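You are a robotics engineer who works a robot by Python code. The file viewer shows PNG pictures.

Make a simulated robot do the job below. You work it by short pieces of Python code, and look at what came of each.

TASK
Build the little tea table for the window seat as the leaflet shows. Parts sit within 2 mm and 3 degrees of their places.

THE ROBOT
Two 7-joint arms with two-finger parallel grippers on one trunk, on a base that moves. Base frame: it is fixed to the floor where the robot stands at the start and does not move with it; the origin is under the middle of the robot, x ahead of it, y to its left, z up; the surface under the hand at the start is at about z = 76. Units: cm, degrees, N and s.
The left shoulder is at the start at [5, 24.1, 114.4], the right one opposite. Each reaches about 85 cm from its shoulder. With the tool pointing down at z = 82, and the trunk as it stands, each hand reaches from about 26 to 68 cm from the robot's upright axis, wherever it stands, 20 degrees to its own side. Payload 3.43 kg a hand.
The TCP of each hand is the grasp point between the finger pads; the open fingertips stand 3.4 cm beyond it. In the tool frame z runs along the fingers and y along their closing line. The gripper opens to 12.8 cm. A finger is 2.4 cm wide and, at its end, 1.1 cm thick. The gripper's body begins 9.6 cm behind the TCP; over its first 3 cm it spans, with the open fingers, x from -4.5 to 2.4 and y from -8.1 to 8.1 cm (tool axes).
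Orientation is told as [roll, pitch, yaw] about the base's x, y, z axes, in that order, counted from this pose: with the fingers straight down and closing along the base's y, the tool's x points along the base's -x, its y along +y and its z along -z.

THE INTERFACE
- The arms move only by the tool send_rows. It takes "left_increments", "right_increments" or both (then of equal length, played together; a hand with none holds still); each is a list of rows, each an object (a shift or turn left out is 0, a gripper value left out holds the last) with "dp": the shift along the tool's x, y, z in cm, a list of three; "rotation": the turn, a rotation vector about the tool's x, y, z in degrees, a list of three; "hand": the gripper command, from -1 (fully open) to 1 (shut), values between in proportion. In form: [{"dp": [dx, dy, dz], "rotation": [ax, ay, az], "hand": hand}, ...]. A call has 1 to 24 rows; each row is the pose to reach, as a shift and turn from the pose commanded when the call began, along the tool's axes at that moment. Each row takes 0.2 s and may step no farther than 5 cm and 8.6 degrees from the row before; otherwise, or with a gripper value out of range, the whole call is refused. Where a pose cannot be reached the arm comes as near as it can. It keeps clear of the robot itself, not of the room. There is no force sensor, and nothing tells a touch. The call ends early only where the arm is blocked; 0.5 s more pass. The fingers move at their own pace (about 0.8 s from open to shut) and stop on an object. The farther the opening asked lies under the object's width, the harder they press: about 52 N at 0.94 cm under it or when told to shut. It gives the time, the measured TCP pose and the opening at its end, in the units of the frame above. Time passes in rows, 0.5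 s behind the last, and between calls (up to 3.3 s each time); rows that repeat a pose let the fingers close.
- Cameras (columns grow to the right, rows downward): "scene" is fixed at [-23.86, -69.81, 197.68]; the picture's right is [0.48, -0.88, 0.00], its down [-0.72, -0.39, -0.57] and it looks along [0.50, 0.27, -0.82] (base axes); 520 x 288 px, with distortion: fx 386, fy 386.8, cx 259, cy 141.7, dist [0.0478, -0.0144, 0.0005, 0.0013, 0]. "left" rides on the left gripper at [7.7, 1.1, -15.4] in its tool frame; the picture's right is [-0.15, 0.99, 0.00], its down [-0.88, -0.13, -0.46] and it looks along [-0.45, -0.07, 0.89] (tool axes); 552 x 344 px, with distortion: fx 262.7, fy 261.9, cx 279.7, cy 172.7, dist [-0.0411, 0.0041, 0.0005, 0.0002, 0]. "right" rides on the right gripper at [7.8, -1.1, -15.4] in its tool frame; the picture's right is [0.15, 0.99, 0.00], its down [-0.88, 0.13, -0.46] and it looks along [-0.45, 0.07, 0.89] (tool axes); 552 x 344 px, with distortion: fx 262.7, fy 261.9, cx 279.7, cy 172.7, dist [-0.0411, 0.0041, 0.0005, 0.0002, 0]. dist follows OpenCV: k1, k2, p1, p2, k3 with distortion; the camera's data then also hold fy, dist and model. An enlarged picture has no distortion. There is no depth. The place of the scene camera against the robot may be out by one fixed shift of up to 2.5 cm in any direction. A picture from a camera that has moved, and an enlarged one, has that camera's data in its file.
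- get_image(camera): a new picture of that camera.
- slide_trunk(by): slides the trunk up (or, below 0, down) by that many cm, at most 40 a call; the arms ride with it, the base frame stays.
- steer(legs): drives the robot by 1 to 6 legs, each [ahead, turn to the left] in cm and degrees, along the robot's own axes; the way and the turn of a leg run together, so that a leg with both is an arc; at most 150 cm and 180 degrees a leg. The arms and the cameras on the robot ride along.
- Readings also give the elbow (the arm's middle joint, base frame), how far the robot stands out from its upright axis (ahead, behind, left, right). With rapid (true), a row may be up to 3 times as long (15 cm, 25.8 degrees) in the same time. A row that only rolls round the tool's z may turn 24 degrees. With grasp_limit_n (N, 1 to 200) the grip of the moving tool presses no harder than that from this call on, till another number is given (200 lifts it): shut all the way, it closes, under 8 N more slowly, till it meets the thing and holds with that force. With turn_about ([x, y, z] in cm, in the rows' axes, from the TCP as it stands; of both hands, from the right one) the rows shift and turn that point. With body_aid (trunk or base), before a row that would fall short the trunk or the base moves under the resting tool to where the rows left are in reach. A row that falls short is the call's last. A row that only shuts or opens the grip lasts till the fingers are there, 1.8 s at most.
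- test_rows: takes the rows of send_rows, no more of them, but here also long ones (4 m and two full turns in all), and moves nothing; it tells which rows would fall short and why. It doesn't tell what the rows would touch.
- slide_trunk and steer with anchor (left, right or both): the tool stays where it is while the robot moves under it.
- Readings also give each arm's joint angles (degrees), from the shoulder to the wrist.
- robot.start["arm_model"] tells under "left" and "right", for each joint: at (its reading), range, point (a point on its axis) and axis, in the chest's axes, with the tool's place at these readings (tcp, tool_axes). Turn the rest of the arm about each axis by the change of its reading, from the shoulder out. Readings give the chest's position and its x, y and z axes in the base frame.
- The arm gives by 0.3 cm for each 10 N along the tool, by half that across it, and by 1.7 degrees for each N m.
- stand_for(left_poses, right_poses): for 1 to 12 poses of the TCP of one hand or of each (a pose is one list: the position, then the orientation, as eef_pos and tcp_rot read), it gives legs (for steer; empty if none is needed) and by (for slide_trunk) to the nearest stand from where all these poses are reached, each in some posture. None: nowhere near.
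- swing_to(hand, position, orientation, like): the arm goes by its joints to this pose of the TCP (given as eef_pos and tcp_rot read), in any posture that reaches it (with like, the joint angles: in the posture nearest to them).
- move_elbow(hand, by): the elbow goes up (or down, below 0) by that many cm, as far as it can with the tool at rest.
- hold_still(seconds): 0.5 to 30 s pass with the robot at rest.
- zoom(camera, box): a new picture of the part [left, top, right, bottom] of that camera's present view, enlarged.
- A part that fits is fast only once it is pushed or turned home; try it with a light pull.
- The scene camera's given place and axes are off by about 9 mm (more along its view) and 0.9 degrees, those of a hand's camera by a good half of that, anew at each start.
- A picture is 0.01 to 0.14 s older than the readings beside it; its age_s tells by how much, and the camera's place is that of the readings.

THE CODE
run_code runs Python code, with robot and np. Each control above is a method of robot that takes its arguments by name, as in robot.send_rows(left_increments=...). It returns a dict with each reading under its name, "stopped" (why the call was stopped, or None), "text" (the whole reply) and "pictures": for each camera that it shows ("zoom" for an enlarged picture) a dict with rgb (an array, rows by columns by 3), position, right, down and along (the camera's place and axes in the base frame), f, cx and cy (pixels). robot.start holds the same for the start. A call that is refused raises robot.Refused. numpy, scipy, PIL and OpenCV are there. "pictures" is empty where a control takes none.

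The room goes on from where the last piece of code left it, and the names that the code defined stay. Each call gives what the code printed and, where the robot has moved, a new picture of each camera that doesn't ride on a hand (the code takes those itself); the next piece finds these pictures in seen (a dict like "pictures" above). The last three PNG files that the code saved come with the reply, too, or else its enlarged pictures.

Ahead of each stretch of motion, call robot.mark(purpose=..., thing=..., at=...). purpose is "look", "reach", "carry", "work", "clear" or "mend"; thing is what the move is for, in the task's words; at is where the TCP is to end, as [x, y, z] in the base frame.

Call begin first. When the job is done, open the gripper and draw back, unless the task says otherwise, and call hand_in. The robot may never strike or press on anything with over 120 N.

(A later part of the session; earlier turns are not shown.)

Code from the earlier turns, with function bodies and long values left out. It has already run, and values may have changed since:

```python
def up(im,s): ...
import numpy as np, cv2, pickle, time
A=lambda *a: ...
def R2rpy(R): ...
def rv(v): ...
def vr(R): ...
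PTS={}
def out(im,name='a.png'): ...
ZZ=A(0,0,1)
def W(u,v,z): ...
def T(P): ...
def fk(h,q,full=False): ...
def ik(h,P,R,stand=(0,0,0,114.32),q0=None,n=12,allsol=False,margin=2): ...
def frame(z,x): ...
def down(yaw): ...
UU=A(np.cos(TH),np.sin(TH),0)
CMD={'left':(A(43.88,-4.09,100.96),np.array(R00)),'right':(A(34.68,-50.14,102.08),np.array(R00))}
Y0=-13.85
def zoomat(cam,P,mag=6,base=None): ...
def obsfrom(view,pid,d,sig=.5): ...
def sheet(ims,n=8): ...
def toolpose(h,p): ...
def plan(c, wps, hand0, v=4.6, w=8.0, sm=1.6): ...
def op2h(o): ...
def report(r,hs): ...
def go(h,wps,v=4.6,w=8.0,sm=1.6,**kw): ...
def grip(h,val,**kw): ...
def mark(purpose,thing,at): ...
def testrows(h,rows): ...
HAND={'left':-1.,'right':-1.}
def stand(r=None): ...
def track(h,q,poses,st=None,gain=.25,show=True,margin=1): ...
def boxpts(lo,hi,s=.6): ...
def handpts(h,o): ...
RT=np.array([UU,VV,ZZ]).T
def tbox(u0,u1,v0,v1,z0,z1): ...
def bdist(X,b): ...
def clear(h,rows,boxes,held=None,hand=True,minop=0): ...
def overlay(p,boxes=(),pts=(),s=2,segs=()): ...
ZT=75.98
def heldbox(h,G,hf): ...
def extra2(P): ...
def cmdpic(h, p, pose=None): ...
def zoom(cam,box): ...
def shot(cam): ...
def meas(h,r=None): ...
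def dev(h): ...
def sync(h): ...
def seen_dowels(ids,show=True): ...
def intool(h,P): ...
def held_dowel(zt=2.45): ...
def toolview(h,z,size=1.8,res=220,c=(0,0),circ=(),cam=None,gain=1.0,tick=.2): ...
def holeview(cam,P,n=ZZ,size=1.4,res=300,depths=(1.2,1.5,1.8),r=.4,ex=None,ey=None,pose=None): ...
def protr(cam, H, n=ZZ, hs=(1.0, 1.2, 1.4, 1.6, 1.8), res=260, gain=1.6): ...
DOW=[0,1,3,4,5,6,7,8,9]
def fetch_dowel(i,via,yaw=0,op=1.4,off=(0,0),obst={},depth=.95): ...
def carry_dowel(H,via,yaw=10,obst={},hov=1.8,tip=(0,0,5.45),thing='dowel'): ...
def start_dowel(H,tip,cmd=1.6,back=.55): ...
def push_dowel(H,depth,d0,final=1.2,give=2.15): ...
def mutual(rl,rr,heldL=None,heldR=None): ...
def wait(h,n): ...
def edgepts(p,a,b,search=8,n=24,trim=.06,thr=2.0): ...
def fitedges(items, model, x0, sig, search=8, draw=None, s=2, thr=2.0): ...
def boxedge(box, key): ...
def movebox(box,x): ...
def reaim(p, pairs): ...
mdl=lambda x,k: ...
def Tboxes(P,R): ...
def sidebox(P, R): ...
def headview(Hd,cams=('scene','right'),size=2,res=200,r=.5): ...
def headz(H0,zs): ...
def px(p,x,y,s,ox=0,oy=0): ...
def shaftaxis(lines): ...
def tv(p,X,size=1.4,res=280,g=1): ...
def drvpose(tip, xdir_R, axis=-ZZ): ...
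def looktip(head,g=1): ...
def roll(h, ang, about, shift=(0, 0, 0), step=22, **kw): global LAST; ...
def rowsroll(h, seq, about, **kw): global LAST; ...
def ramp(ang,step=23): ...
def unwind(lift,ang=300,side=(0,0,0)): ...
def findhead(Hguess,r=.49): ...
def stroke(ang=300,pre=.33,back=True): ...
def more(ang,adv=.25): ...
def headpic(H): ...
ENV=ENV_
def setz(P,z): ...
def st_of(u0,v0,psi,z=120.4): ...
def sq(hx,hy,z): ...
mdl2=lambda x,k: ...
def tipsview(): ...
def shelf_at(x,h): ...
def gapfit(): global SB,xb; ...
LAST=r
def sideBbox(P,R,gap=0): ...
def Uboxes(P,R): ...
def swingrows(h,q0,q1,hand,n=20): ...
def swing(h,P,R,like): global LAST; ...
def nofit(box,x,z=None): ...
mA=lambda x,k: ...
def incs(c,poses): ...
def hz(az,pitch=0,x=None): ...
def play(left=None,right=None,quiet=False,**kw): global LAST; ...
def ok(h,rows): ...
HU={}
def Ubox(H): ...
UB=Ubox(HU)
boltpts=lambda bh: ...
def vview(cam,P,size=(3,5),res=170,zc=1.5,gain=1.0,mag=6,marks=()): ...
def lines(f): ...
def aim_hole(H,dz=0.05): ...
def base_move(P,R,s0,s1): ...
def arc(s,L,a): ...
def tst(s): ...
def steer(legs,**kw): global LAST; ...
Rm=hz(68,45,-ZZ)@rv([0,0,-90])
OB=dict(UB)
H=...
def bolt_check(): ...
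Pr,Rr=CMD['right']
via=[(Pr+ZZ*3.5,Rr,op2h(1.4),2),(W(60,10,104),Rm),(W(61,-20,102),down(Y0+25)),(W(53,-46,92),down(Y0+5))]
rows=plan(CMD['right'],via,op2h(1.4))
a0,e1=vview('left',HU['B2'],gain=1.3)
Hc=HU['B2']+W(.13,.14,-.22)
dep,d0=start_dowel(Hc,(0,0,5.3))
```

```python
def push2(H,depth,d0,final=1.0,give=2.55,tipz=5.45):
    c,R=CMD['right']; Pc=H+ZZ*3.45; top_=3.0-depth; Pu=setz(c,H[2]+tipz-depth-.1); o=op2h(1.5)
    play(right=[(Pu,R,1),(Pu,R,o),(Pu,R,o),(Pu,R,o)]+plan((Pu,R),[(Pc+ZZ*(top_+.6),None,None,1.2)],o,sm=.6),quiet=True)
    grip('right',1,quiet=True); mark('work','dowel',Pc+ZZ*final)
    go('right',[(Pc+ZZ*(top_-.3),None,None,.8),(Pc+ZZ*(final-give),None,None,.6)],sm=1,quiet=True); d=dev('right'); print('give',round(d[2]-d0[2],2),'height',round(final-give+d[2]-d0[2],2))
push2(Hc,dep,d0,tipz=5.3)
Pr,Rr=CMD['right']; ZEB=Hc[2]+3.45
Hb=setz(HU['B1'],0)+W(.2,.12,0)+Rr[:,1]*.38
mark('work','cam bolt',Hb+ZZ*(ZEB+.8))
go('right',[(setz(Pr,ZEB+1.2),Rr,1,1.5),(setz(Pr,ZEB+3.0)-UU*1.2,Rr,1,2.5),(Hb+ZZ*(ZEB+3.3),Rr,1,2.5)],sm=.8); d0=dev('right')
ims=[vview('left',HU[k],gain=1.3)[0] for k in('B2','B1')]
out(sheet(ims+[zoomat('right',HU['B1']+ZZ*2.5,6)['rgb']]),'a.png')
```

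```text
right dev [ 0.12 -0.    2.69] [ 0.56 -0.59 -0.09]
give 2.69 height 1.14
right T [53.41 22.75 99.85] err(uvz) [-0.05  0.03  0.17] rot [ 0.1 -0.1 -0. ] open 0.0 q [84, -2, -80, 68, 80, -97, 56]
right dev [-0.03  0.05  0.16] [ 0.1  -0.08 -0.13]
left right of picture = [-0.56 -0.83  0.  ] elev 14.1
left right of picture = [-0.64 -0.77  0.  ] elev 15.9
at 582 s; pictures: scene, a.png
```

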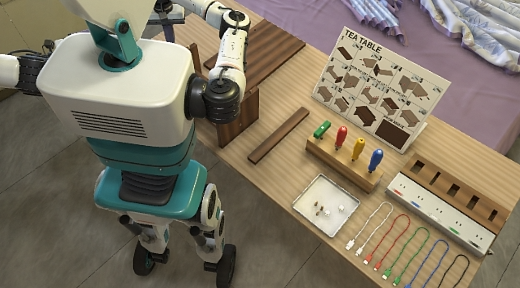

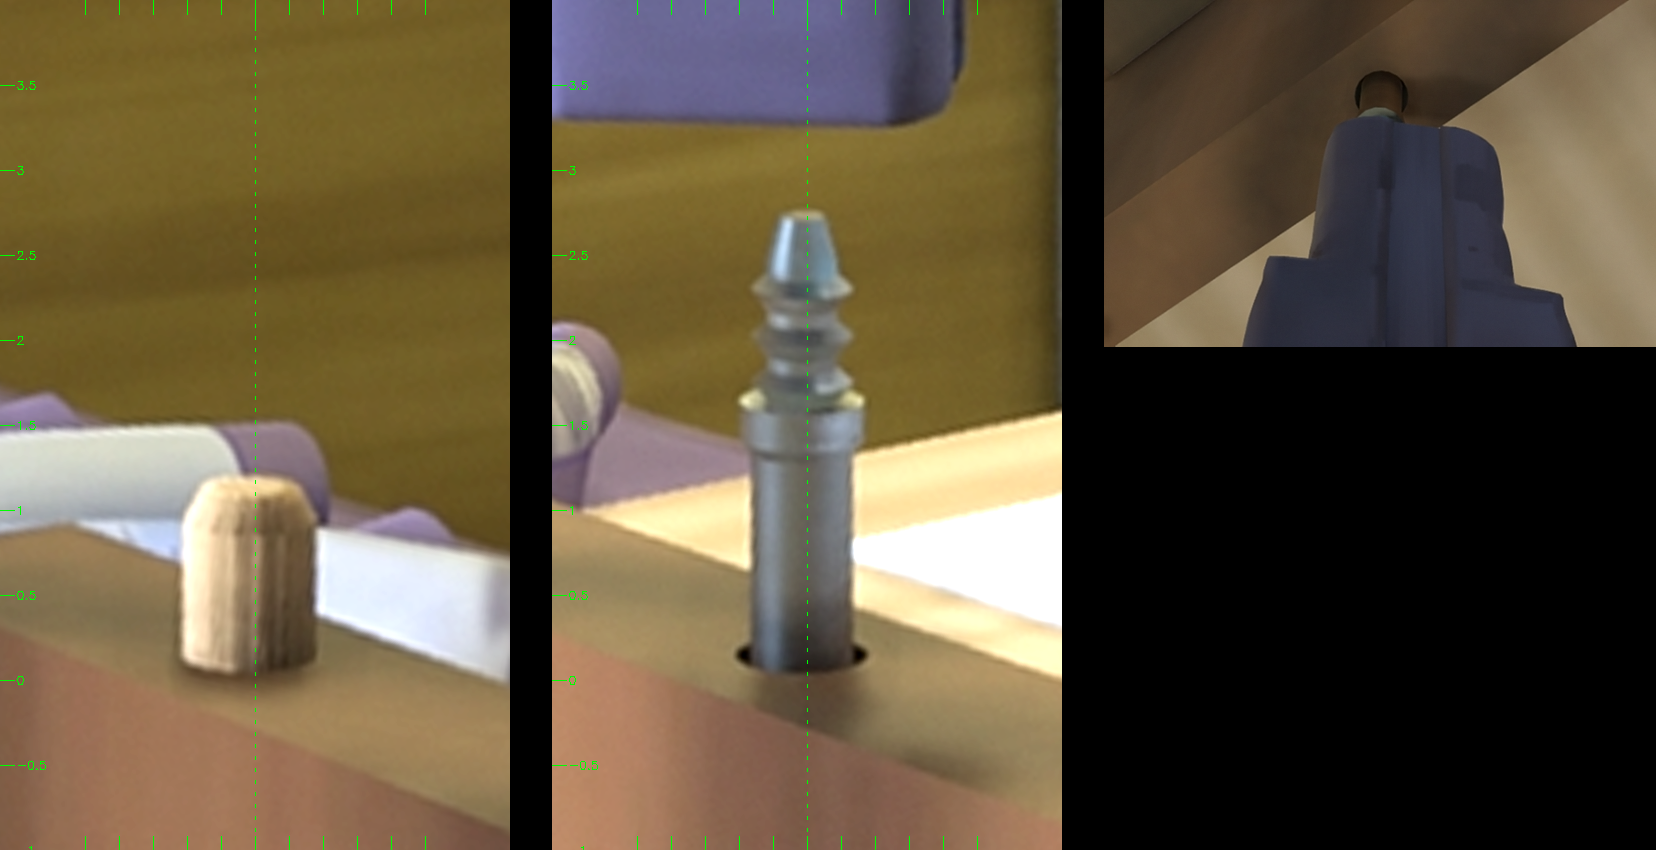

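```python
Hb=Hb-Rr[:,1]*.04
go('right',[(Hb+ZZ*(ZEB+2.5),Rr,1,.7),(Hb+ZZ*(ZEB+.82-1.7),Rr,1,.6)],sm=.8); d=dev('right'); print('give',d[2]-d0[2],'tip height',CMD['right'][0][2]+d[2]-ZEB)
for i in DOW: PTS['d%d'%i]=PTS['d%d'%i]+W(.15,.25,-.1)
via=[(Hb+ZZ*(ZEB+3.5),Rr,1,2.5),(W(61,-20,101),down(Y0+22),op2h(1.35)),(W(52,-45,92),down(Y0+5))]
r=fetch_dowel(6,via,0,1.35,(0,0),{'A':UB['A']})
out(vview('left',HU['B1'],size=(2,2.6),res=240,zc=.6,gain=1.3)[0],'a.png')
```

```text
right T [53.41 22.8  97.47] err(uvz) [-0.08  0.11  1.97] rot [ 0.3 -0.4 -0.1] open 0.0 q [81, -2, -81, 67, 77, -95, 56]
right dev [0.   0.13 1.91] [ 0.29 -0.43 -0.12]
give 1.749164272145677 tip height 1.0298927634701585
23 {'table': (4.66, 21), 'Tkey': (5.67, 14), 'tray': (3.41, 21), 'A': (4.14, 8)} every row is in reach
right T [ 47.51 -51.28  84.14] err(uvz) [-0.11  0.01  0.1 ] rot [0.3 0.1 0.1] open 1.29 q [62, 134, -120, 122, 80, -37, 20]
ok [6, 7, 8] shift [0.054 0.026 0.037] res 0.012
right T [ 47.59 -51.26  81.62] err(uvz) [-0.07  0.01  0.09] rot [0.2 0.  0.1] open 0.62 q [64, 129, -125, 119, 76, -34, 24]
left right of picture = [-0.64 -0.77  0.  ] elev 15.9
at 591 s; pictures: scene, c.png, a.png
```

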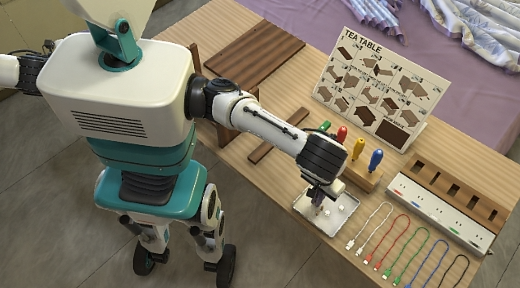

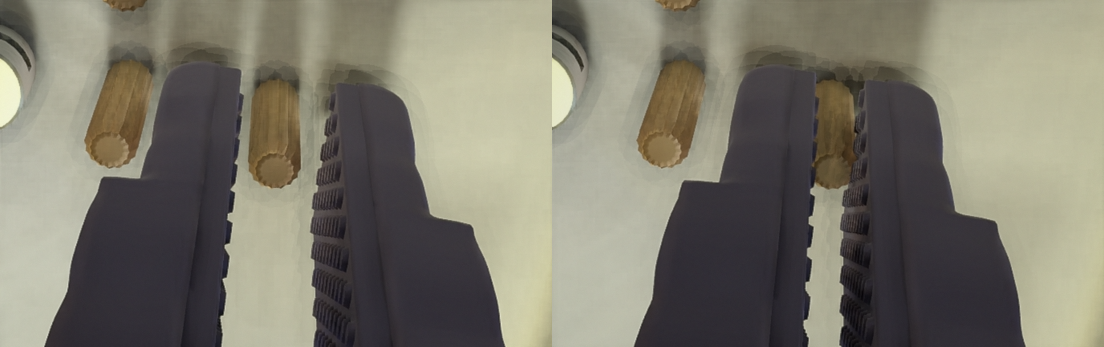

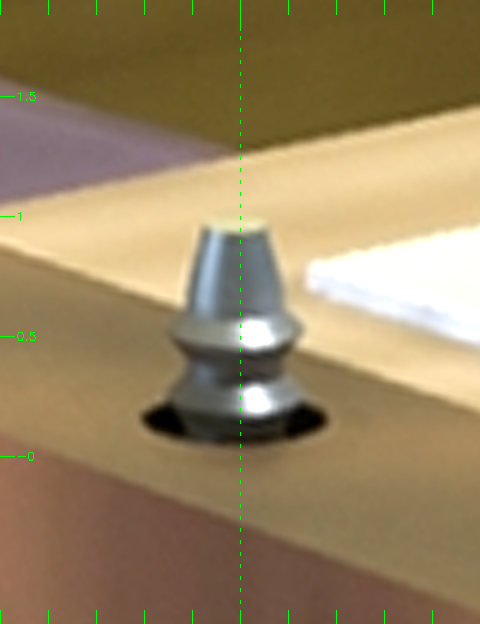

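```python
del OB['boltB']; OB['pinsB']=(HU['B1']+ZZ*.5+UU*3.3,RT,A(3.8,.6,.55))
Hh=HU['B0']+W(.13,.14,0)
rows=[(Hh+ZZ*7.2,down(Y0+40),1),(Hh+ZZ*3,down(Y0+40),1)]; print(mutual([(*CMD['left'],-1)]*2,rows))
d=carry_dowel(Hh,[(W(53,-44,93),down(Y0+5)),(W(61,-20,102.5),down(Y0+22)),(W(57,3,102.5),down(Y0+33))],40,OB,tip=(0,0,5.45),hov=2.0)
Hc=aim_hole(Hh,dz=.1)
a0,e1=vview('left',HU['B0'],gain=1.3); out(sheet([a0,d['im']]),'a.png'); print(T(Hc-Hh)@T(e1))
```

```text
(np.float64(5.3), 1)
23 {'table': (5.67, 0), 'Tkey': (5.98, 4), 'tray': (4.42, 0), 'A': (3.9, 10), 'B': (2.0, 20), 'pinsA': (2.85, 10), 'pinsB': (4.97, 18)} every row is in reach
right T [ 47.04  22.64 100.81] err(uvz) [-0.16  0.03  0.21] rot [ 0.1 -0.  -0. ] open 0.62 q [85, -5, -81, 75, 82, -98, 72]
hole [46.943 22.219 93.15 ] off [-0.252 -0.394  0.   ] 0.385 0.21
right dev [-0.13  0.08  0.22] [ 0.19 -0.02 -0.12]
hole off [-0.18 -0.31 -0.32] 0.39 0.21
left right of picture = [-0.72 -0.69  0.  ] elev 18.0
0.3448167337069188
at 596 s; pictures: scene, a.png
```

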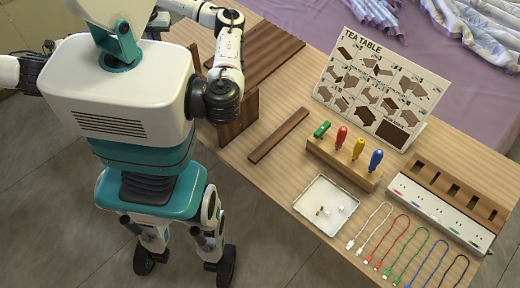

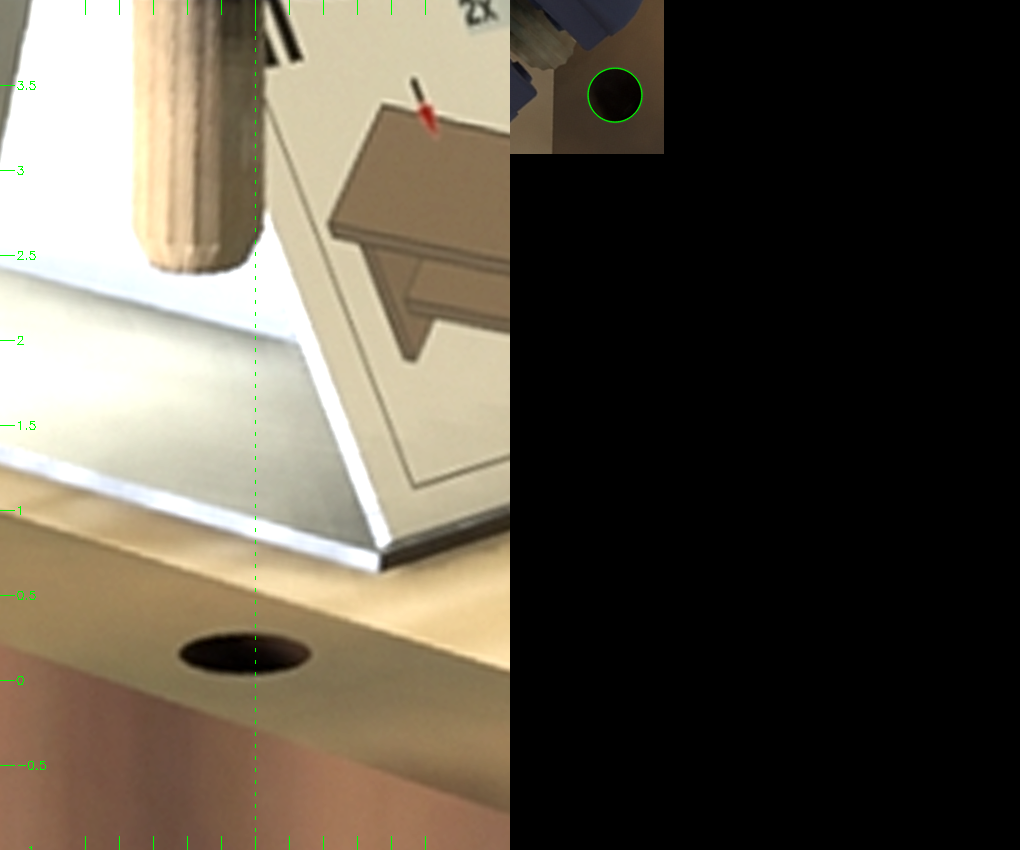

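```python
Hc=Hh+W(-.145,-.27,-.3)
dep,d0=start_dowel(Hc,(0,0,5.45))
assert dep>.8
push2(Hc,dep,d0,give=2.5)
out(vview('left',HU['B0'],size=(2,2.6),res=240,zc=.6,gain=1.3)[0],'a.png')
```

```text
right dev [-0.13  0.08  0.22] [ 0.19 -0.02 -0.12]
right dev [-0.05  0.09  0.67] [ 0.29 -0.05 -0.08]
give 0.45 depth 1.15
right dev [0.02 0.48 2.75] [ 1.45 -0.6   0.05]
give 2.53 height 1.03
left right of picture = [-0.72 -0.7   0.  ] elev 18.2
at 602 s; pictures: scene, a.png
```

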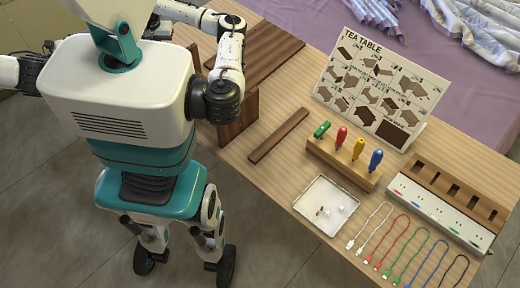

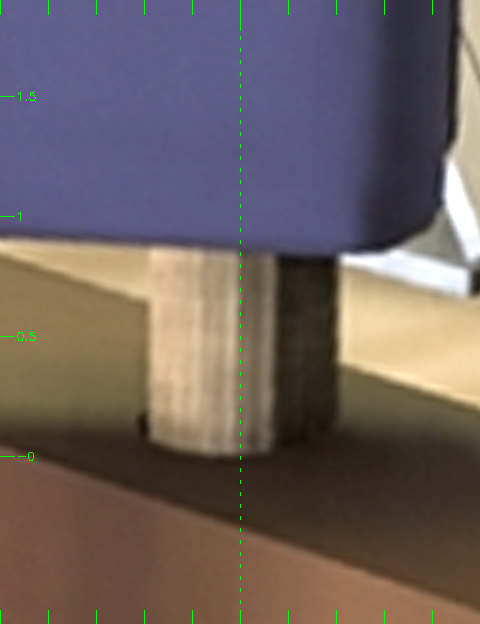

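```python
def rot2(a): c,s=np.cos(a),np.sin(a); return np.array([[c,-s],[s,c]])
def panel_path(R,yc,s0,th=90,uend=42.4,c0=(87.8,12.65),ds=.05):
    X=[];c=A(c0)
    for s in np.arange(0,s0,ds): X.append((c[0],c[1]+s,0))
    c=c+A(0,s0); cor=c+A(-R,yc)
    for a in np.arange(0,np.radians(th),ds/35): p=cor+rot2(a)@(c-cor); X.append((p[0],p[1],a))
    n=rot2(a)@A(0,1)
    while p[0]>uend: p=p+n*ds; X.append((p[0],p[1],a))
    return np.array(X)
def simpush(X,off,sup,mu,half=6.95,x0=None,stop=None):
    # quasi-static: minimise table dissipation under two pushing contacts (penalty + friction), small steps
    q=A(X[0]) if x0 is None else A(x0); ft=np.zeros(2); out_=[]; v=np.zeros(3); k=3.; m=A(1,1,185.); dt=.12; prev=None
    for x in X[:stop]:
        F=np.array([x[:2]+rot2(x[2])@A(off+s*half,-12.52) for s in(-1,1)])
        for it in range(3):
            Rq=rot2(q[2]); L=(F-q[:2])@Rq
            if prev is None: prev=L.copy()
            fn=np.maximum(0,k*(L[:,1]+12.52)); ft=np.clip(ft+k*(L[:,0]-prev[:,0]),-mu*fn,mu*fn); prev=L
            w=A(ft.sum(),fn.sum(),(L[:,0]*fn+12.52*ft).sum())
            S=sup
            vp=np.c_[v[0]-v[2]*S[:,1],v[1]+v[2]*S[:,0]]; sp=np.sqrt((vp**2).sum(1)+1e-6); g=1/sp/len(S)
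            M=np.array([[g.sum(),0,-(g*S[:,1]).sum()],[0,g.sum(),(g*S[:,0]).sum()],[-(g*S[:,1]).sum(),(g*S[:,0]).sum(),(g*(S**2).sum(1)).sum()]])
            v=np.linalg.solve(np.diag(m)/dt+M,m*v/dt+w); q=q+np.r_[Rq@v[:2],v[2]]*dt
        out_.append(q.copy())
    return np.array(out_)
SUP={'corner':np.array([[a,b] for a in(-20,20) for b in(-12.5,12.5)]),'unif':np.array([[a,b] for a in np.linspace(-16.7,16.7,6) for b in np.linspace(-9.4,9.4,4)])}
Ucor=np.array([[63.5,22.95],[53.5,23.2],[43.6,23.45],[63.2,10],[63,-5]])
def uclear(Q):
    o=[]
    for q in Q[::5]:
        L=abs((Ucor-q[:2])@rot2(q[2]))-A(20,12.52); d=(np.linalg.norm(np.maximum(L,0),axis=1)+np.minimum(L.max(1),0)).min()
        C=q[:2]+SUP['corner']@rot2(q[2]).T; e=np.c_[np.maximum(C[:,0]-63.5,43.6-C[:,0]),C[:,1]-23.2]; d=min(d,(np.linalg.norm(np.maximum(e,0),axis=1)+np.minimum(e.max(1),0)).min()); o.append(d)
    return min(o)
t0=time.time()
for R,yc,s0 in [(26,7.4,0),(23,10.4,0)]:
    X=panel_path(R,yc,s0); print('R',R,'ideal',np.round(X[-1],2),round(uclear(X),1))
    for off in (2,4,6):
        for sn in SUP:
            for mu in (.3,.7):
                Q=simpush(X,off,SUP[sn],mu); i=np.argmax(X[:,2]>=X[-1,2]); print('  off',off,sn,mu,'after arc',np.round(Q[i,:2],1),round(np.degrees(Q[i,2])),'end',np.round(Q[-1,:2],1),round(np.degrees(Q[-1,2])),'U',round(uclear(Q),1))
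print(time.time()-t0)
```

```text
R 26 ideal [42.37 46.07  1.57] 2.6
  off 2 corner 0.3 after arc [68.5 47. ] 84 end [42.5 45.9] 90 U 2.4
  off 2 corner 0.7 after arc [68.6 47.3] 84 end [42.5 46. ] 90 U 2.5
  off 2 unif 0.3 after arc [69.4 42.9] 91 end [42.6 42.9] 91 U -0.7
  off 2 unif 0.7 after arc [69.4 45.9] 91 end [42.5 46. ] 90 U 2.4
  off 4 corner 0.3 after arc [68.9 46.3] 87 end [42.6 45.7] 91 U 2.0
  off 4 corner 0.7 after arc [69.  46.6] 88 end [42.6 46. ] 91 U 2.3
  off 4 unif 0.3 after arc [69.5 42.6] 91 end [42.9 40.8] 100 U -2.8
  off 4 unif 0.7 after arc [69.4 45.8] 91 end [42.6 45.9] 91 U 2.2
  off 6 corner 0.3 after arc [69.2 45.9] 89 end [42.7 45.5] 91 U 1.7
  off 6 corner 0.7 after arc [69.2 46.3] 89 end [42.6 45.8] 91 U 2.1
  off 6 unif 0.3 after arc [69.9 40.9] 97 end [51.  32.7] 144 U -6.7
  off 6 unif 0.7 after arc [69.5 43.7] 100 end [44.6 38.5] 127 U -5.4
R 23 ideal [42.37 46.07  1.57] 2.6
  off 2 corner 0.3 after arc [74.3 46.1] 83 end [42.5 45. ] 91 U 1.4
  off 2 corner 0.7 after arc [74.9 46.8] 86 end [42.5 46. ] 90 U 2.5
  off 2 unif 0.3 after arc [75.3 35.5] 90 end [56.1 25.9] 148 U -12.5
  off 2 unif 0.7 after arc [75.4 45.7] 91 end [42.5 45.9] 90 U 2.3
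  off 4 corner 0.3 after arc [74.6 45.8] 86 end [42.6 45.1] 91 U 1.4
  off 4 corner 0.7 after arc [75.1 46.3] 88 end [42.6 45.9] 91 U 2.3
  off 4 unif 0.3 after arc [75.4 35.3] 90 end [58.9 26.5] 150 U -11.7
  off 4 unif 0.7 after arc [75.2 44.1] 98 end [42.6 45.8] 91 U -0.5
  off 6 corner 0.3 after arc [75.  45.6] 88 end [42.7 44.8] 92 U 1.1
  off 6 corner 0.7 after arc [75.2 46.2] 89 end [42.6 45.8] 91 U 2.1
  off 6 unif 0.3 after arc [75.5 34.8] 91 end [61.2 27.3] 150 U -9.9
  off 6 unif 0.7 after arc [76.  40.8] 101 end [55.2 31.8] 159 U -7.3
24.556524515151978
at 602 s; pictures: none, as the robot has not moved
```

```python
for R,yc,s0 in [(26,3,4.4),(26,0,7.4),(24,2,7.4)]:
    X=panel_path(R,yc,s0); print('R',R,yc,'ideal',np.round(X[-1],2),round(uclear(X),1))
    for off in (0,1.5):
        for sn in SUP:
            for mu in (.3,.7):
                Q=simpush(X,off,SUP[sn],mu); i=np.argmax(X[:,2]>=X[-1,2]); print('  off',off,sn,mu,'after arc',np.round(Q[i,:2],1),round(np.degrees(Q[i,2])),'end',np.round(Q[-1,:2],1),round(np.degrees(Q[-1,2])),'U',round(uclear(Q),1))
print(LAST['left_joint angles'],LAST['text'][-420:])
```

```text
R 26 3 ideal [42.37 46.07  1.57] 2.6
  off 0 corner 0.3 after arc [63.4 50.9] 69 end [42.  50.4] 79 U 4.3
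  off 0 corner 0.7 after arc [63.4 51. ] 69 end [41.5 48.9] 78 U 3.5
  off 0 unif 0.3 after arc [65. 46.] 90 end [42.5 46. ] 90 U 2.6
  off 0 unif 0.7 after arc [65.  46.1] 90 end [42.5 46.1] 90 U 2.6
  off 1.5 corner 0.3 after arc [63.3 49.4] 75 end [42.5 47.3] 90 U 3.9
  off 1.5 corner 0.7 after arc [63.3 49.5] 75 end [42.5 46. ] 90 U 2.6
  off 1.5 unif 0.3 after arc [65.  45.9] 90 end [42.5 45.8] 90 U 2.3
  off 1.5 unif 0.7 after arc [65. 46.] 90 end [42.5 46. ] 90 U 2.5
R 26 0 ideal [42.37 46.07  1.57] 2.6
  off 0 corner 0.3 after arc [60.4 53.5] 60 end [43.1 57. ] 61 U 4.3
  off 0 corner 0.7 after arc [60.3 53.4] 59 end [40.9 53.9] 57 U 4.3
  off 0 unif 0.3 after arc [62.  46.2] 89 end [42.5 46.1] 90 U 2.6
  off 0 unif 0.7 after arc [62.  46.2] 89 end [42.5 46.1] 90 U 2.6
  off 1.5 corner 0.3 after arc [59.9 51. ] 69 end [42.1 50. ] 84 U 4.2
  off 1.5 corner 0.7 after arc [59.9 51. ] 69 end [41.5 48.1] 81 U 3.3
  off 1.5 unif 0.3 after arc [61.9 46. ] 90 end [42.5 45.9] 90 U 2.3
  off 1.5 unif 0.7 after arc [61.9 46.1] 90 end [42.5 46. ] 90 U 2.5
R 24 2 ideal [42.37 46.07  1.57] 2.6
  off 0 corner 0.3 after arc [64.3 52.5] 62 end [42.6 55.4] 66 U 4.3
  off 0 corner 0.7 after arc [64.3 52.6] 62 end [40.9 52.4] 63 U 4.3
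  off 0 unif 0.3 after arc [66.  46.1] 90 end [42.5 46. ] 90 U 2.6
  off 0 unif 0.7 after arc [66.  46.1] 90 end [42.5 46.1] 90 U 2.6
  off 1.5 corner 0.3 after arc [63.9 50.8] 70 end [42.4 49.1] 87 U 4.2
  off 1.5 corner 0.7 after arc [63.9 50.9] 70 end [42.  47.2] 85 U 3.0
  off 1.5 unif 0.3 after arc [65.9 45.9] 90 end [42.5 45.8] 90 U 2.3
  off 1.5 unif 0.7 after arc [65.9 46.1] 90 end [42.5 46. ] 90 U 2.5
[39.3, 93.8, -85.4, 117.0, -145.2, -46.6, 114.0] ight_joint angles: [81.4, -4.3, -83.6, 76.3, 79.0, -93.7, 71.9]
right_elbow: [53.27, -19.36, 118.86]
right joints allow a turn about the tool's z of: [100.0, -240.0]
trunk travel left (down, up): [-40.4, -0.2]
robot x, y, heading: [13.27, -11.52, 18.4]
stands out: [47.4, 28.0, 60.9, 29.7]
chest position: [13.12, -12.05, 123.32]
chest axes: [[0.9488, 0.3159, 0.0036], [-0.3159, 0.9488, 0.0014], [-0.0029, -0.0024, 1.0]]
at 602 s; pictures: none, as the robot has not moved
```

```python
def pushpose(x,off,lam,gap=0,c=.5):
    n=W(-np.sin(x[2]),np.cos(x[2]),0); e=W(np.cos(x[2]),np.sin(x[2]),0); l=np.radians(lam)
    z=-ZZ*np.cos(l)-n*np.sin(l); R=frame(z,n); C=W(x[0],x[1],ZT+1.8)+e*off-n*(12.52+gap)
    return C-1.2*R[:,0]-(3.5-(1.8-c)/np.cos(l))*z,R
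X=panel_path(26,4.5,2.9); print(X[-1],uclear(X))
for sn in SUP:
    for mu in (.3,.7):
        Q=simpush(X,1.5,SUP[sn],mu); i=np.argmax(X[:,2]>=X[-1,2]); print(sn,mu,'after arc',np.round(Q[i,:2],1),round(np.degrees(Q[i,2])),'end',np.round(Q[-1,:2],1),round(np.degrees(Q[-1,2])),'U',round(uclear(Q),1))
def lamf(x):
    th=np.degrees(x[2]); return np.interp(th,[0,35],[10,25]) if th<89.8 else np.interp(x[0],[45,66],[0,25])
poses=[pushpose(x,1.5,lamf(x)) for x in X[::150]]+[pushpose(X[-1],1.5,0)]
s0=stand(); qL=LAST['left_joint angles']
for psi,dz in [(-38,-8),(-46,-8),(-46,0)]:
    st=st_of(15.9,-8.4,psi,123.2+dz); print('==',psi,dz)
    Pl,Rl=base_move(*CMD['left'],s0,st); Pl=Pl+ZZ*dz
    sh=A(st[0],st[1],st[3])+rv([0,0,st[2]])@A(5,24.1,0)
    print(np.round([np.linalg.norm(p-R[:,2]*23.6-sh) for p,R in poses],1))
    track('left',qL,[(Pl,Rl),(poses[0][0]+ZZ*14,poses[0][1])]+poses,st)
```

```text
[42.371 46.065  1.57 ] 2.6144942241671956
corner 0.3 after arc [65.  48.6] 78 end [42.5 46.8] 90 U 3.4
corner 0.7 after arc [65.1 48.8] 78 end [42.5 46. ] 90 U 2.5
unif 0.3 after arc [66.5 45.8] 90 end [42.5 45.8] 90 U 2.3
unif 0.7 after arc [66.5 45.9] 90 end [42.5 46. ] 90 U 2.5
== -38 -8
[56.  57.4 59.1 59.8 59.8 59.3 58.1 56.2 53.6 51.2 49.1 46.9]
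[ 62 -12  95] [  39   94  -84  116 -146  -46  115] elb [ 5 55  0] 
[89 -1 94] [ -60  146  -51   91 -111  -57  171] elb [27 43 11] ERR 28.8
[89 -1 80] [ -65  146  -41   75 -111  -46  171] elb [28 43  9] ERR 26.8
[91  6 80] [ -65  146  -48   66 -110  -53  171] elb [28 43  9] ERR 31.9
[94 13 80] [ -65  146  -52   58 -106  -57  171] elb [28 43  9] ERR 40.1
[94 20 80] [ -65  145  -54   56 -101  -58  171] elb [28 43  9] ERR 45.3
[94 27 80] [-65 138 -53  56 -99 -54 171] elb [25 46  8] ERR 46.0
[91 34 80] [-65 132 -53  57 -98 -51 171] elb [23 48  7] ERR 46.8
[88 40 80] [-65 126 -54  59 -97 -49 171] elb [21 50  6] ERR 47.3
[83 45 80] [-65 120 -57  62 -95 -48 171] elb [18 52  5] ERR 47.7
[77 48 80] [-65 117 -63  68 -93 -50 171] elb [17 52  5] ERR 48.0
[70 48 80] [-65 121 -69  77 -95 -53 171] elb [18 52  5] ERR 46.7
[63 48 80] [-65 123 -72  86 -97 -54 171] elb [19 51  6] ERR 44.9
[56 48 80] [-65 121 -74  92 -97 -54 171] elb [18 52  6] ERR 41.4
== -46 -8
[53.9 55.7 57.8 59.  59.4 59.2 58.3 56.8 54.6 52.3 50.4 48.4]
[ 61 -18  95] [  39   94  -84  116 -146  -46  115] elb [ 5 55  0] 
[89 -1 94] [ -64  146  -63   89 -107  -67  171] elb [28 43 10] ERR 26.5
[89 -1 80] [ -65  146  -48   76 -108  -51  171] elb [28 43  9] ERR 26.0
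[91  6 80] [ -65  146  -53   68 -106  -57  171] elb [28 43  9] ERR 32.3
[94 13 80] [ -65  144  -57   62 -102  -60  171] elb [27 44  9] ERR 40.0
[94 20 80] [ -65  132  -54   57 -100  -59  171] elb [23 48  7] ERR 40.8
[94 27 80] [ -65  124  -53   54 -100  -56  171] elb [20 51  6] ERR 42.5
[91 34 80] [ -65  118  -54   54 -100  -54  171] elb [17 52  4] ERR 44.2
[88 40 80] [-65 111 -58  54 -99 -53 171] elb [14 54  3] ERR 45.9
[83 45 80] [-65 107 -64  56 -95 -54 171] elb [12 54  2] ERR 47.7
[77 48 80] [-65 105 -72  62 -91 -56 171] elb [11 55  2] ERR 48.3
[70 48 80] [-65 108 -77  72 -94 -59 171] elb [12 54  3] ERR 46.7
[63 48 80] [-65 109 -79  80 -97 -59 171] elb [13 54  3] ERR 44.6
[56 48 80] [-65 107 -82  86 -98 -60 171] elb [12 54  3] ERR 41.2
== -46 0
[56.2 58.  60.1 61.3 61.7 61.5 60.7 59.3 57.  54.7 52.8 50.9]
[ 61 -18 103] [  39   94  -84  116 -146  -46  115] elb [ 5 55  0] 
[89 -1 94] [ -65  146  -54   81 -107  -58  171] elb [28 43  9] ERR 24.7
[89 -1 80] [ -65  146  -41   71 -108  -42  171] elb [28 43  9] ERR 30.8
[91  6 80] [ -65  146  -45   66 -106  -47  171] elb [28 43  9] ERR 36.6
[94 13 80] [ -65  142  -46   61 -103  -49  171] elb [27 45  9] ERR 41.8
[94 20 80] [ -65  129  -41   56 -102  -47  171] elb [22 49  6] ERR 41.8
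[94 27 80] [ -65  120  -38   54 -102  -43  171] elb [19 51  5] ERR 42.6
[91 34 80] [ -65  113  -36   53 -102  -40  171] elb [16 53  3] ERR 43.2
[88 40 80] [ -65  106  -35   53 -103  -36  171] elb [12 54  2] ERR 43.7
[83 45 80] [ -65   98  -38   53 -105  -35  171] elb [ 9 55  0] ERR 45.1
[77 48 80] [ -65   96  -49   57 -101  -39  171] elb [ 7 55  0] ERR 46.3
[70 48 80] [ -65   99  -58   66 -101  -43  171] elb [ 8 55  0] ERR 45.7
[63 48 80] [ -65  101  -62   73 -102  -44  171] elb [ 9 55  1] ERR 44.7
[56 48 80] [ -65   99  -66   79 -102  -45  171] elb [ 8 55  1] ERR 41.9
at 602 s; pictures: none, as the robot has not moved
```

```python
s=shot('scene'); s0=stand(); Rb=rv([0,0,s0[2]]); c=A(s0[0],s0[1],0)
z=zoom('scene',[70,120,270,288])
bx=[(c+ZZ*80,Rb,A(12,17,.01)),(c+ZZ*90,Rb,A(12,17,.01)),(c,Rb,A(10,22,.01))]
im=overlay(z,boxes=bx,segs=[(W(39.85,-40,ZT),W(39.85,30,ZT))],s=3); print(im.shape); out(im[:1400,:1900],'a.png')
p0=robot.start['pictures']['scene']['rgb']; out(up(p0,3),'b.png')
```

```text
(867, 1560, 3)
at 602 s; pictures: a.png, b.png
```

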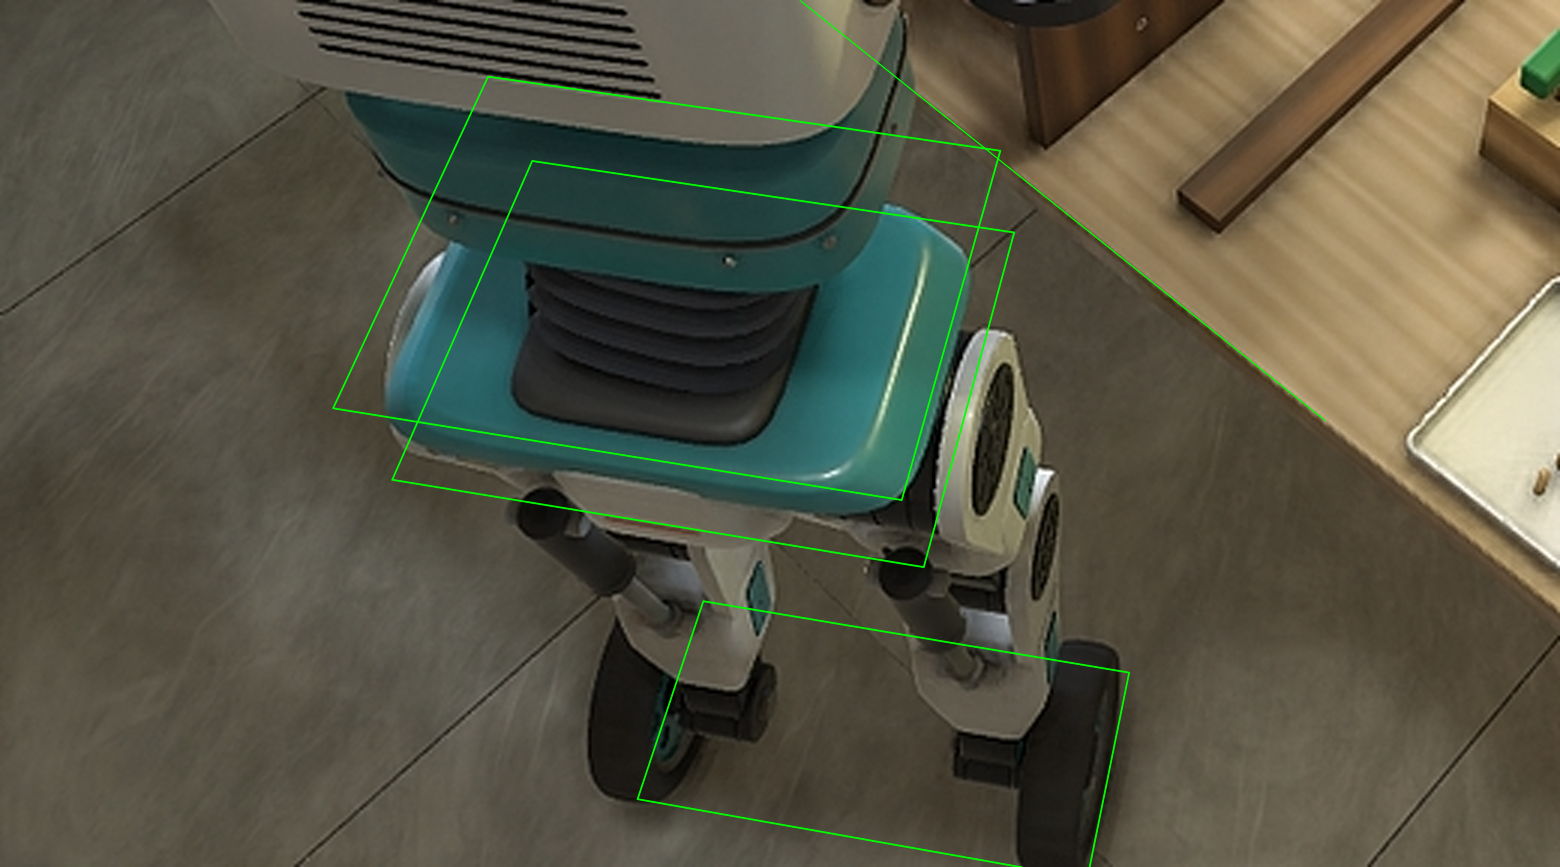

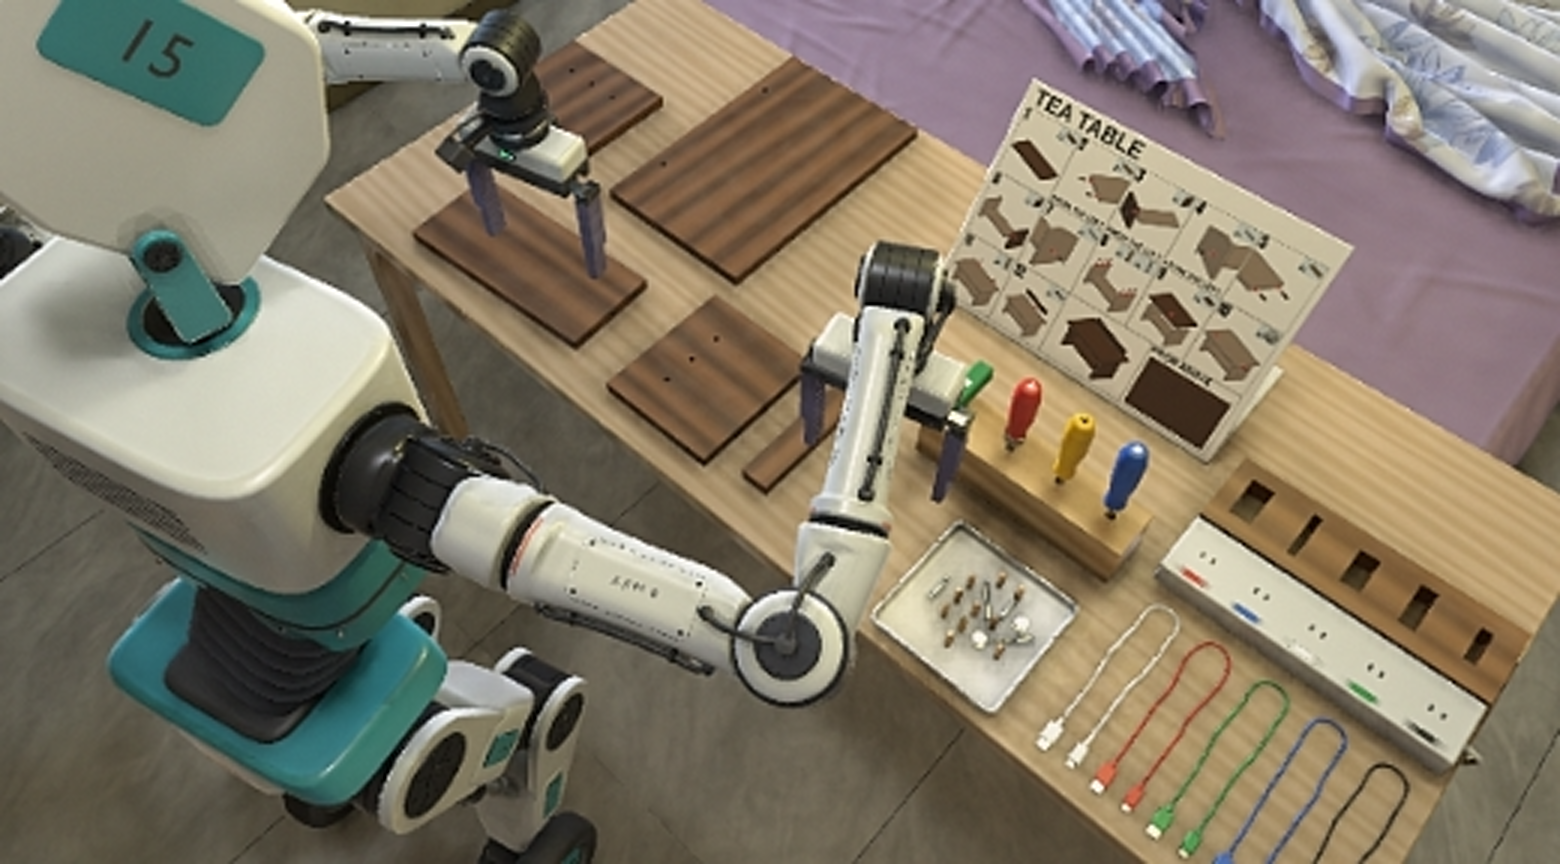

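```python
s0=stand(); st3=arc(arc(s0,2.7,0),0,-74); st3=(*st3[:3],s0[3]-8); print(tst(st3))
poses=[pushpose(x,1.5,lamf(x)) for x in X[::150]]+[pushpose(X[-1],1.5,0)]
Ph,Rh=pushpose(X[0],1.5,10,gap=1.5); Ph=Ph+ZZ*(8+6)
P0,R0_=base_move(Ph,Rh,st3,s0); print(T(P0),R2rpy(R0_))
for flip in (0,180):
    sols=ik('left',P0,R0_@rv([0,0,flip]),s0,n=30,allsol=True); print(flip); 
    for q in sols[:12]: print('  ',np.round(q).astype(int),np.round(fk('left',q,True)[2][3]))
Pl,Rl=CMD['left']; print(np.round(vr(Rl.T@R0_)),np.round(vr(Rl.T@R0_@rv([0,0,180]))))
```

```text
[ 17.9  -7.1 -41.7]
[30.549 61.432 94.135] [  0.   -10.   -29.85]
0
   [ 77  70 -83  70  95 -77 -49] [17. 52. -3.]
   [ 77  70 -83  70  95 -77 -49] [17. 52. -3.]
   [ 108   10  129   70 -115  -64 -117] [34. 31.  8.]
   [ 108   10  129   70 -115  -64 -117] [34. 31.  8.]
   [-64 118  36  70 -58  60 125] [20. 51.  5.]
   [  40   54  -17   70 -118  100  126] [ 18.  49. -13.]
   [ 100    5  116   70 -100  -73 -120] [35. 29.  4.]
   [-58 124  21  70 135 -55 -60] [21. 50.  8.]
   [ 55  66 -49  70  82 -87 -49] [17. 52. -7.]
   [  41   56  -20   70 -115   98  127] [ 18.  49. -12.]
   [ 43  58 -25  70  68 -96 -52] [ 18.  50. -11.]
   [ 116   62 -145   70  -57   60  125] [20. 51.  5.]
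180
   [ 78  70 -84  70  95 -77 131] [17. 52. -3.]
   [ 78  70 -84  70  95 -77 131] [17. 52. -3.]
   [ 116   62 -145   70  -57   60  -55] [20. 51.  5.]
   [-58 123  21  70 134 -55 120] [21. 50.  8.]
   [ 103    7  121   70 -106  -70   61] [35. 29.  6.]
   [  40   53  -13   70 -121  101  -55] [ 19.  48. -14.]
   [  96    3  111   70   85   78 -121] [36. 28.  3.]
   [  70    3   73   70  124  103 -114] [ 34.  27. -10.]
   [ 109   66 -131   70  -65   65  -53] [19. 52.  3.]
   [ 116   62 -144   70  -58   60  -55] [20. 51.  5.]
   [  43   58  -24   70 -112   96  -52] [ 18.  50. -11.]
   [ 104    8  123   70   72   68 -119] [35. 30.  6.]
[ 58.  67. -78.] [ 65. -57.  69.]
at 602 s; pictures: none, as the robot has not moved
```

```python
for nm,q0,flip in [('a',[77,70,-83,70,95,-77,-49],0),('b',[77,70,-83,70,-85,77,131],0),('c',[77,70,-83,70,-85,77,-49],180)]:
    print(nm); F=rv([0,0,flip])
    track('left',q0,[(Ph-ZZ*8,Rh@F)]+[(p,R@F) for p,R in poses[::2]+poses[-1:]],st3)
Pl,Rl=CMD['left']
for flip in (0,180):
    rows=plan(CMD['left'],[(P0,R0_@rv([0,0,flip]))],-1.); print(flip,len(rows),testrows('left',rows))
```

```text
a
[89 -2 86] [ 77  70 -83  70  95 -77 -49] elb [17 52 -3] 
[89 -1 80] [ 70  69 -84  67  97 -69 -53] elb [17 52 -4] 
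[94 13 80] [ 61  79 -80  54 114 -62 -62] elb [12 54 -4] 
[94 27 80] [ 48  90 -84  49 141 -50 -65] elb [ 7 55 -1] 
[88 40 80] [  47  102 -102   56  162  -38  -61] elb [ 1 55  3] 
[77 48 80] [  55  117 -116   72  159  -27  -47] elb [-6 53  7] 
[63 48 80] [  47  127 -118   85  146  -34  -38] elb [-8 50 11] 
[56 48 80] [  48  132 -123   91  140  -34  -37] elb [-10  48  12] 
b
[89 -2 86] [ 77  70 -83  70 -85  77 131] elb [17 52 -3] 
[89 -1 80] [ 70  69 -85  67 -83  69 127] elb [17 52 -4] 
[94 13 80] [ 62  79 -82  54 -65  62 118] elb [12 54 -3] 
[94 27 80] [ 49  90 -86  48 -39  50 114] elb [ 7 55 -1] 
[88 40 80] [  43  102 -100   56  -15   38  118] elb [ 2 55  3] 
[77 48 80] [  44  115 -114   72   -3   26  121] elb [-3 53  8] 
[63 48 80] [  30  122 -116   85   -4   30  122] elb [-3 51 12] 
[56 48 80] [  29  125 -122   91   -4   29  117] elb [-4 51 14] 
c
[89 -2 86] [ 77  70 -83  70 -85  77 -49] elb [17 52 -3] 
[89 -1 80] [ 70  69 -84  67 -83  69 -53] elb [17 52 -4] 
[94 13 80] [ 62  79 -81  54 -65  62 -62] elb [12 54 -3] 
[94 27 80] [ 49  90 -85  48 -39  50 -66] elb [ 7 55 -1] 
[88 40 80] [  43  102 -100   56  -15   38  -62] elb [ 2 55  3] 
[77 48 80] [  44  115 -114   72   -4   26  -58] elb [-4 53  8] 
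[63 48 80] [  31  122 -117   85   -8   30  -56] elb [-4 51 12] 
[56 48 80] [  31  125 -122   91   -8   29  -59] elb [-5 50 14] 
0 17 left hand would fall short: row 12, 13, 14, 15, 16, 17 (row 12: joint 2, 7 at its end (1 is at the shoulder); short by 1.6 cm and 7.0 degrees; another posture of the arm reaches the last pose; with body_aid the robot looks for a place from which the rows are in reach)
180 16 left hand would fall short: row 15, 16 (row 15: joint 2, 5 at its end (1 is at the shoulder); short by 1.6 cm and 7.0 degrees; another posture of the arm reaches the last pose; with body_aid the robot looks for a place from which the rows are in reach)
at 602 s; pictures: scene
```

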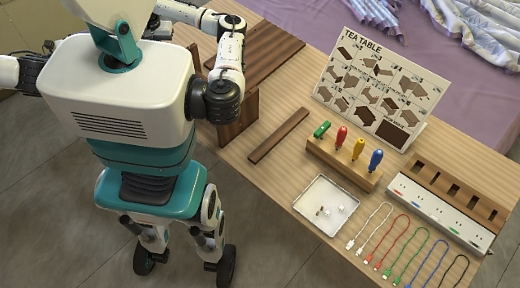

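```python
def jpath(h,q0,q1,st=None,n=16,hand=-1):
    st=st or stand(); Rb=rv([0,0,st[2]]); o=A(st[0],st[1],st[3]); rows=[]
    for t in np.linspace(0,1,n):
        p,R=fk(h,A(q0)*(1-t)+A(q1)*t); rows.append((o+Rb@p,Rb@R,hand))
    return rows
Pr,Rr=CMD['right']; PrR,RrR=W(52,3,104),down(Y0+30)
rr=plan(CMD['right'],[(setz(Pr,97.8),Rr,1,1.5),(setz(Pr,101),Rr,1,3),(PrR,RrR)],1.0)
assert ok('right',rr)
mark('clear','dowel',PrR); play(right=rr)
out(sheet([vview('left',HU[k],size=(2,2.6),res=240,zc=.6,gain=1.3)[0] for k in('B0','B1','B2')]),'a.png')
qL=LAST['left_joint angles']; qb=ik('left',P0,R0_,s0,q0=[70,72,-80,70,-88,78,131]); print(qb)
rows=jpath('left',qL,qb)
for p,R,_ in rows[::2]: print(np.round(T(p)),np.round(T(R[:,2]),1))
print(clear('left',rows,dict(ENV,**OB)),mutual(rows,[(*CMD['right'],1)]*len(rows)))
```

```text
right T [ 51.85   2.96 104.12] err(uvz) [-0.15 -0.04  0.12] rot [ 0.1 -0.   0.1] open 0.01 q [86, 32, -77, 118, 92, -101, 88]
left right of picture = [-0.72 -0.69  0.  ] elev 18.1
left right of picture = [-0.63 -0.77  0.  ] elev 16.0
left right of picture = [-0.56 -0.83  0.  ] elev 14.1
[ 73.364  69.318 -77.467  70.055 -86.864  78.513 130.924]
[ 34.  34. 103.] [ 0.9 -0.4 -0. ]
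[38. 43. 99.] [ 1.  -0.1 -0.2]
[39. 51. 96.] [ 0.9  0.1 -0.4]
[38. 58. 94.] [ 0.8  0.3 -0.5]
[37. 63. 92.] [ 0.7  0.4 -0.7]
[34. 66. 91.] [ 0.5  0.3 -0.8]
[32. 66. 91.] [ 0.3  0.2 -0.9]
[31. 63. 93.] [ 0.2  0.1 -1. ]
{} (np.float64(24.3), 0)
at 604 s; pictures: scene, a.png
```

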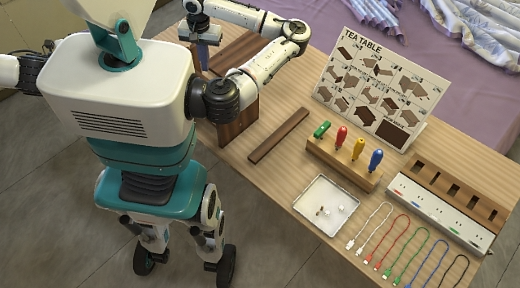

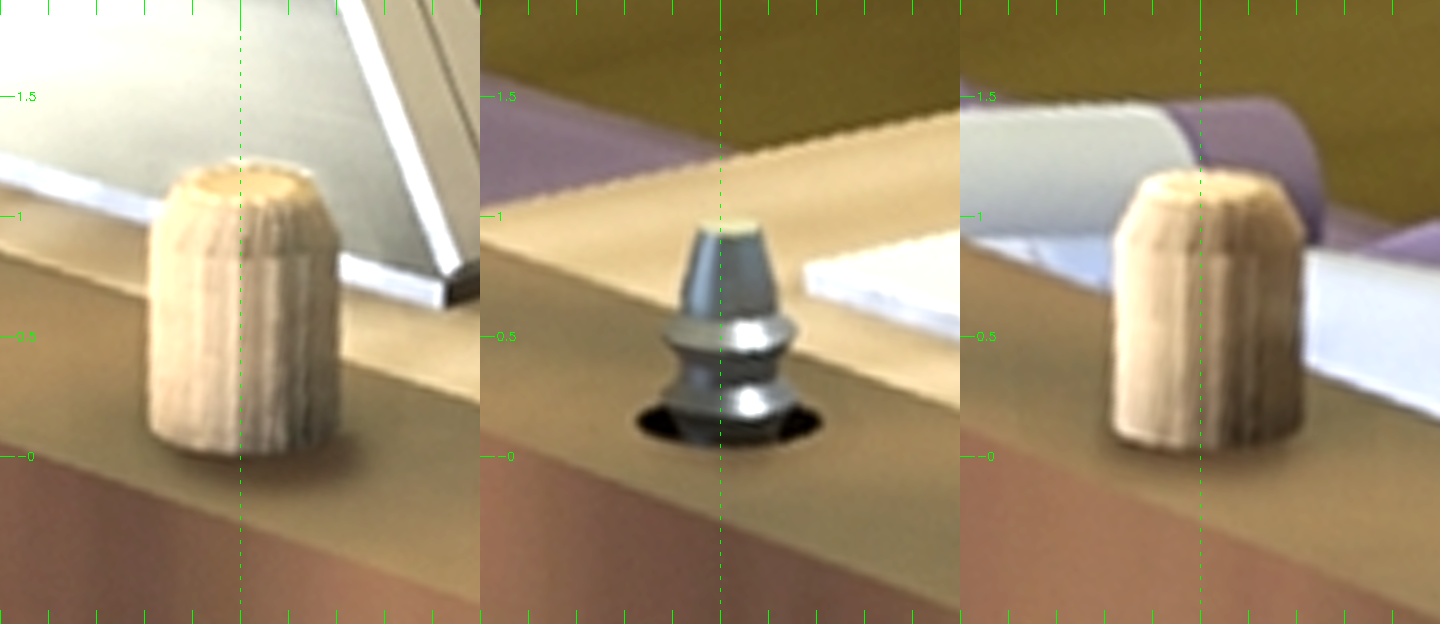

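```python
lines(swing)
mark('reach','top panel',Ph-ZZ*14)
try:
    r=swing('left',P0,R0_,list(map(float,qb)))
    print(LAST['left_joint angles'],LAST['stopped'])
except Exception as ex: print('ERR',ex)
```

```text
8 robot swing_to|self h, P a BUILD_L0 =a float a =a R2rpy R a BUILD_L0 =a float a =a like a BUILD_L0 =a float a =a ('hand', 'position', 'orientat =r, r =LAST A P R BUILD_T2 CMD h =STORE_SNone =a =a =a
9 r 'stopped' print 'STOPPED' r 'stopped'
10 report r, h BUILD_L1 r
left T [30.58 61.47 94.51] err(uvz) [0.04 0.04 0.37] rot [ 0.  -0.2 -0. ] open 12.75 q [71, 70, -73, 72, -88, 80, 132]
[70.9, 70.0, -73.4, 71.6, -88.1, 79.9, 131.6] None
at 608 s; pictures: scene
```

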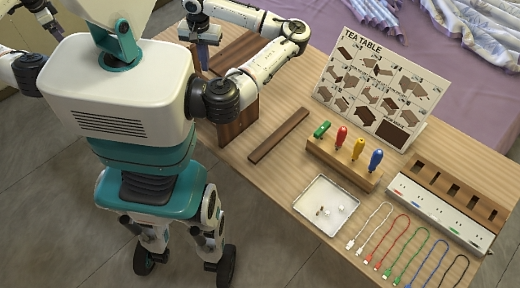

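```python
def sweep(h,legs,boxes,held=None,dz=0,n=10):
    s=stand(); rows=[]
    for L,a in legs:
        for t in np.linspace(0,1,n): rows.append((*base_move(*CMD[h],stand(),arc(s,L*t,a*t)),HAND[h]))
        s=arc(s,L,a)
    if dz: rows.append((rows[-1][0]+ZZ*dz,rows[-1][1],HAND[h]))
    return clear(h,rows,boxes,held)
def trunk(by,**kw):
    global LAST
    r=robot.slide_trunk(by=by,**kw); LAST=r; sync('left'); sync('right'); print('stopped',r['stopped'],'stand',tst(stand()),round(stand()[3],1),'L',np.round(T(CMD['left'][0]),1),'R',np.round(T(CMD['right'][0]),1)); return r
OB['pinsB']=(HU['B1']+ZZ*.5,RT,A(7,.6,.55))
legs=[[2.7,0],[0,-74]]
cl=[sweep(h,legs,dict(ENV,**OB),dz=-8) for h in('left','right')]; print(cl)
assert min(v[0] for c in cl for v in c.values())>2
steer(legs); trunk(-8)
s=shot('scene'); out(up(s['rgb'],3),'a.png'); b=shot('left'); out(overlay(b,boxes=[ENV['top']],s=2),'b.png')
```

```text
[{'table': (6.6, 20), 'top': (5.05, 20)}, {'A': (7.45, 13), 'pinsA': (6.4, 13)}]
stopped None stand [ 18.   -6.9 -41.7] 123.2 L [89.2 -1.8 94.5] R [ 38.9 -38.3 104.1]
stopped None stand [ 18.1  -6.9 -41.8] 115.5 L [89.1 -1.8 86.5] R [ 38.8 -38.3  96.2]
at 614 s; pictures: scene, a.png, b.png
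```

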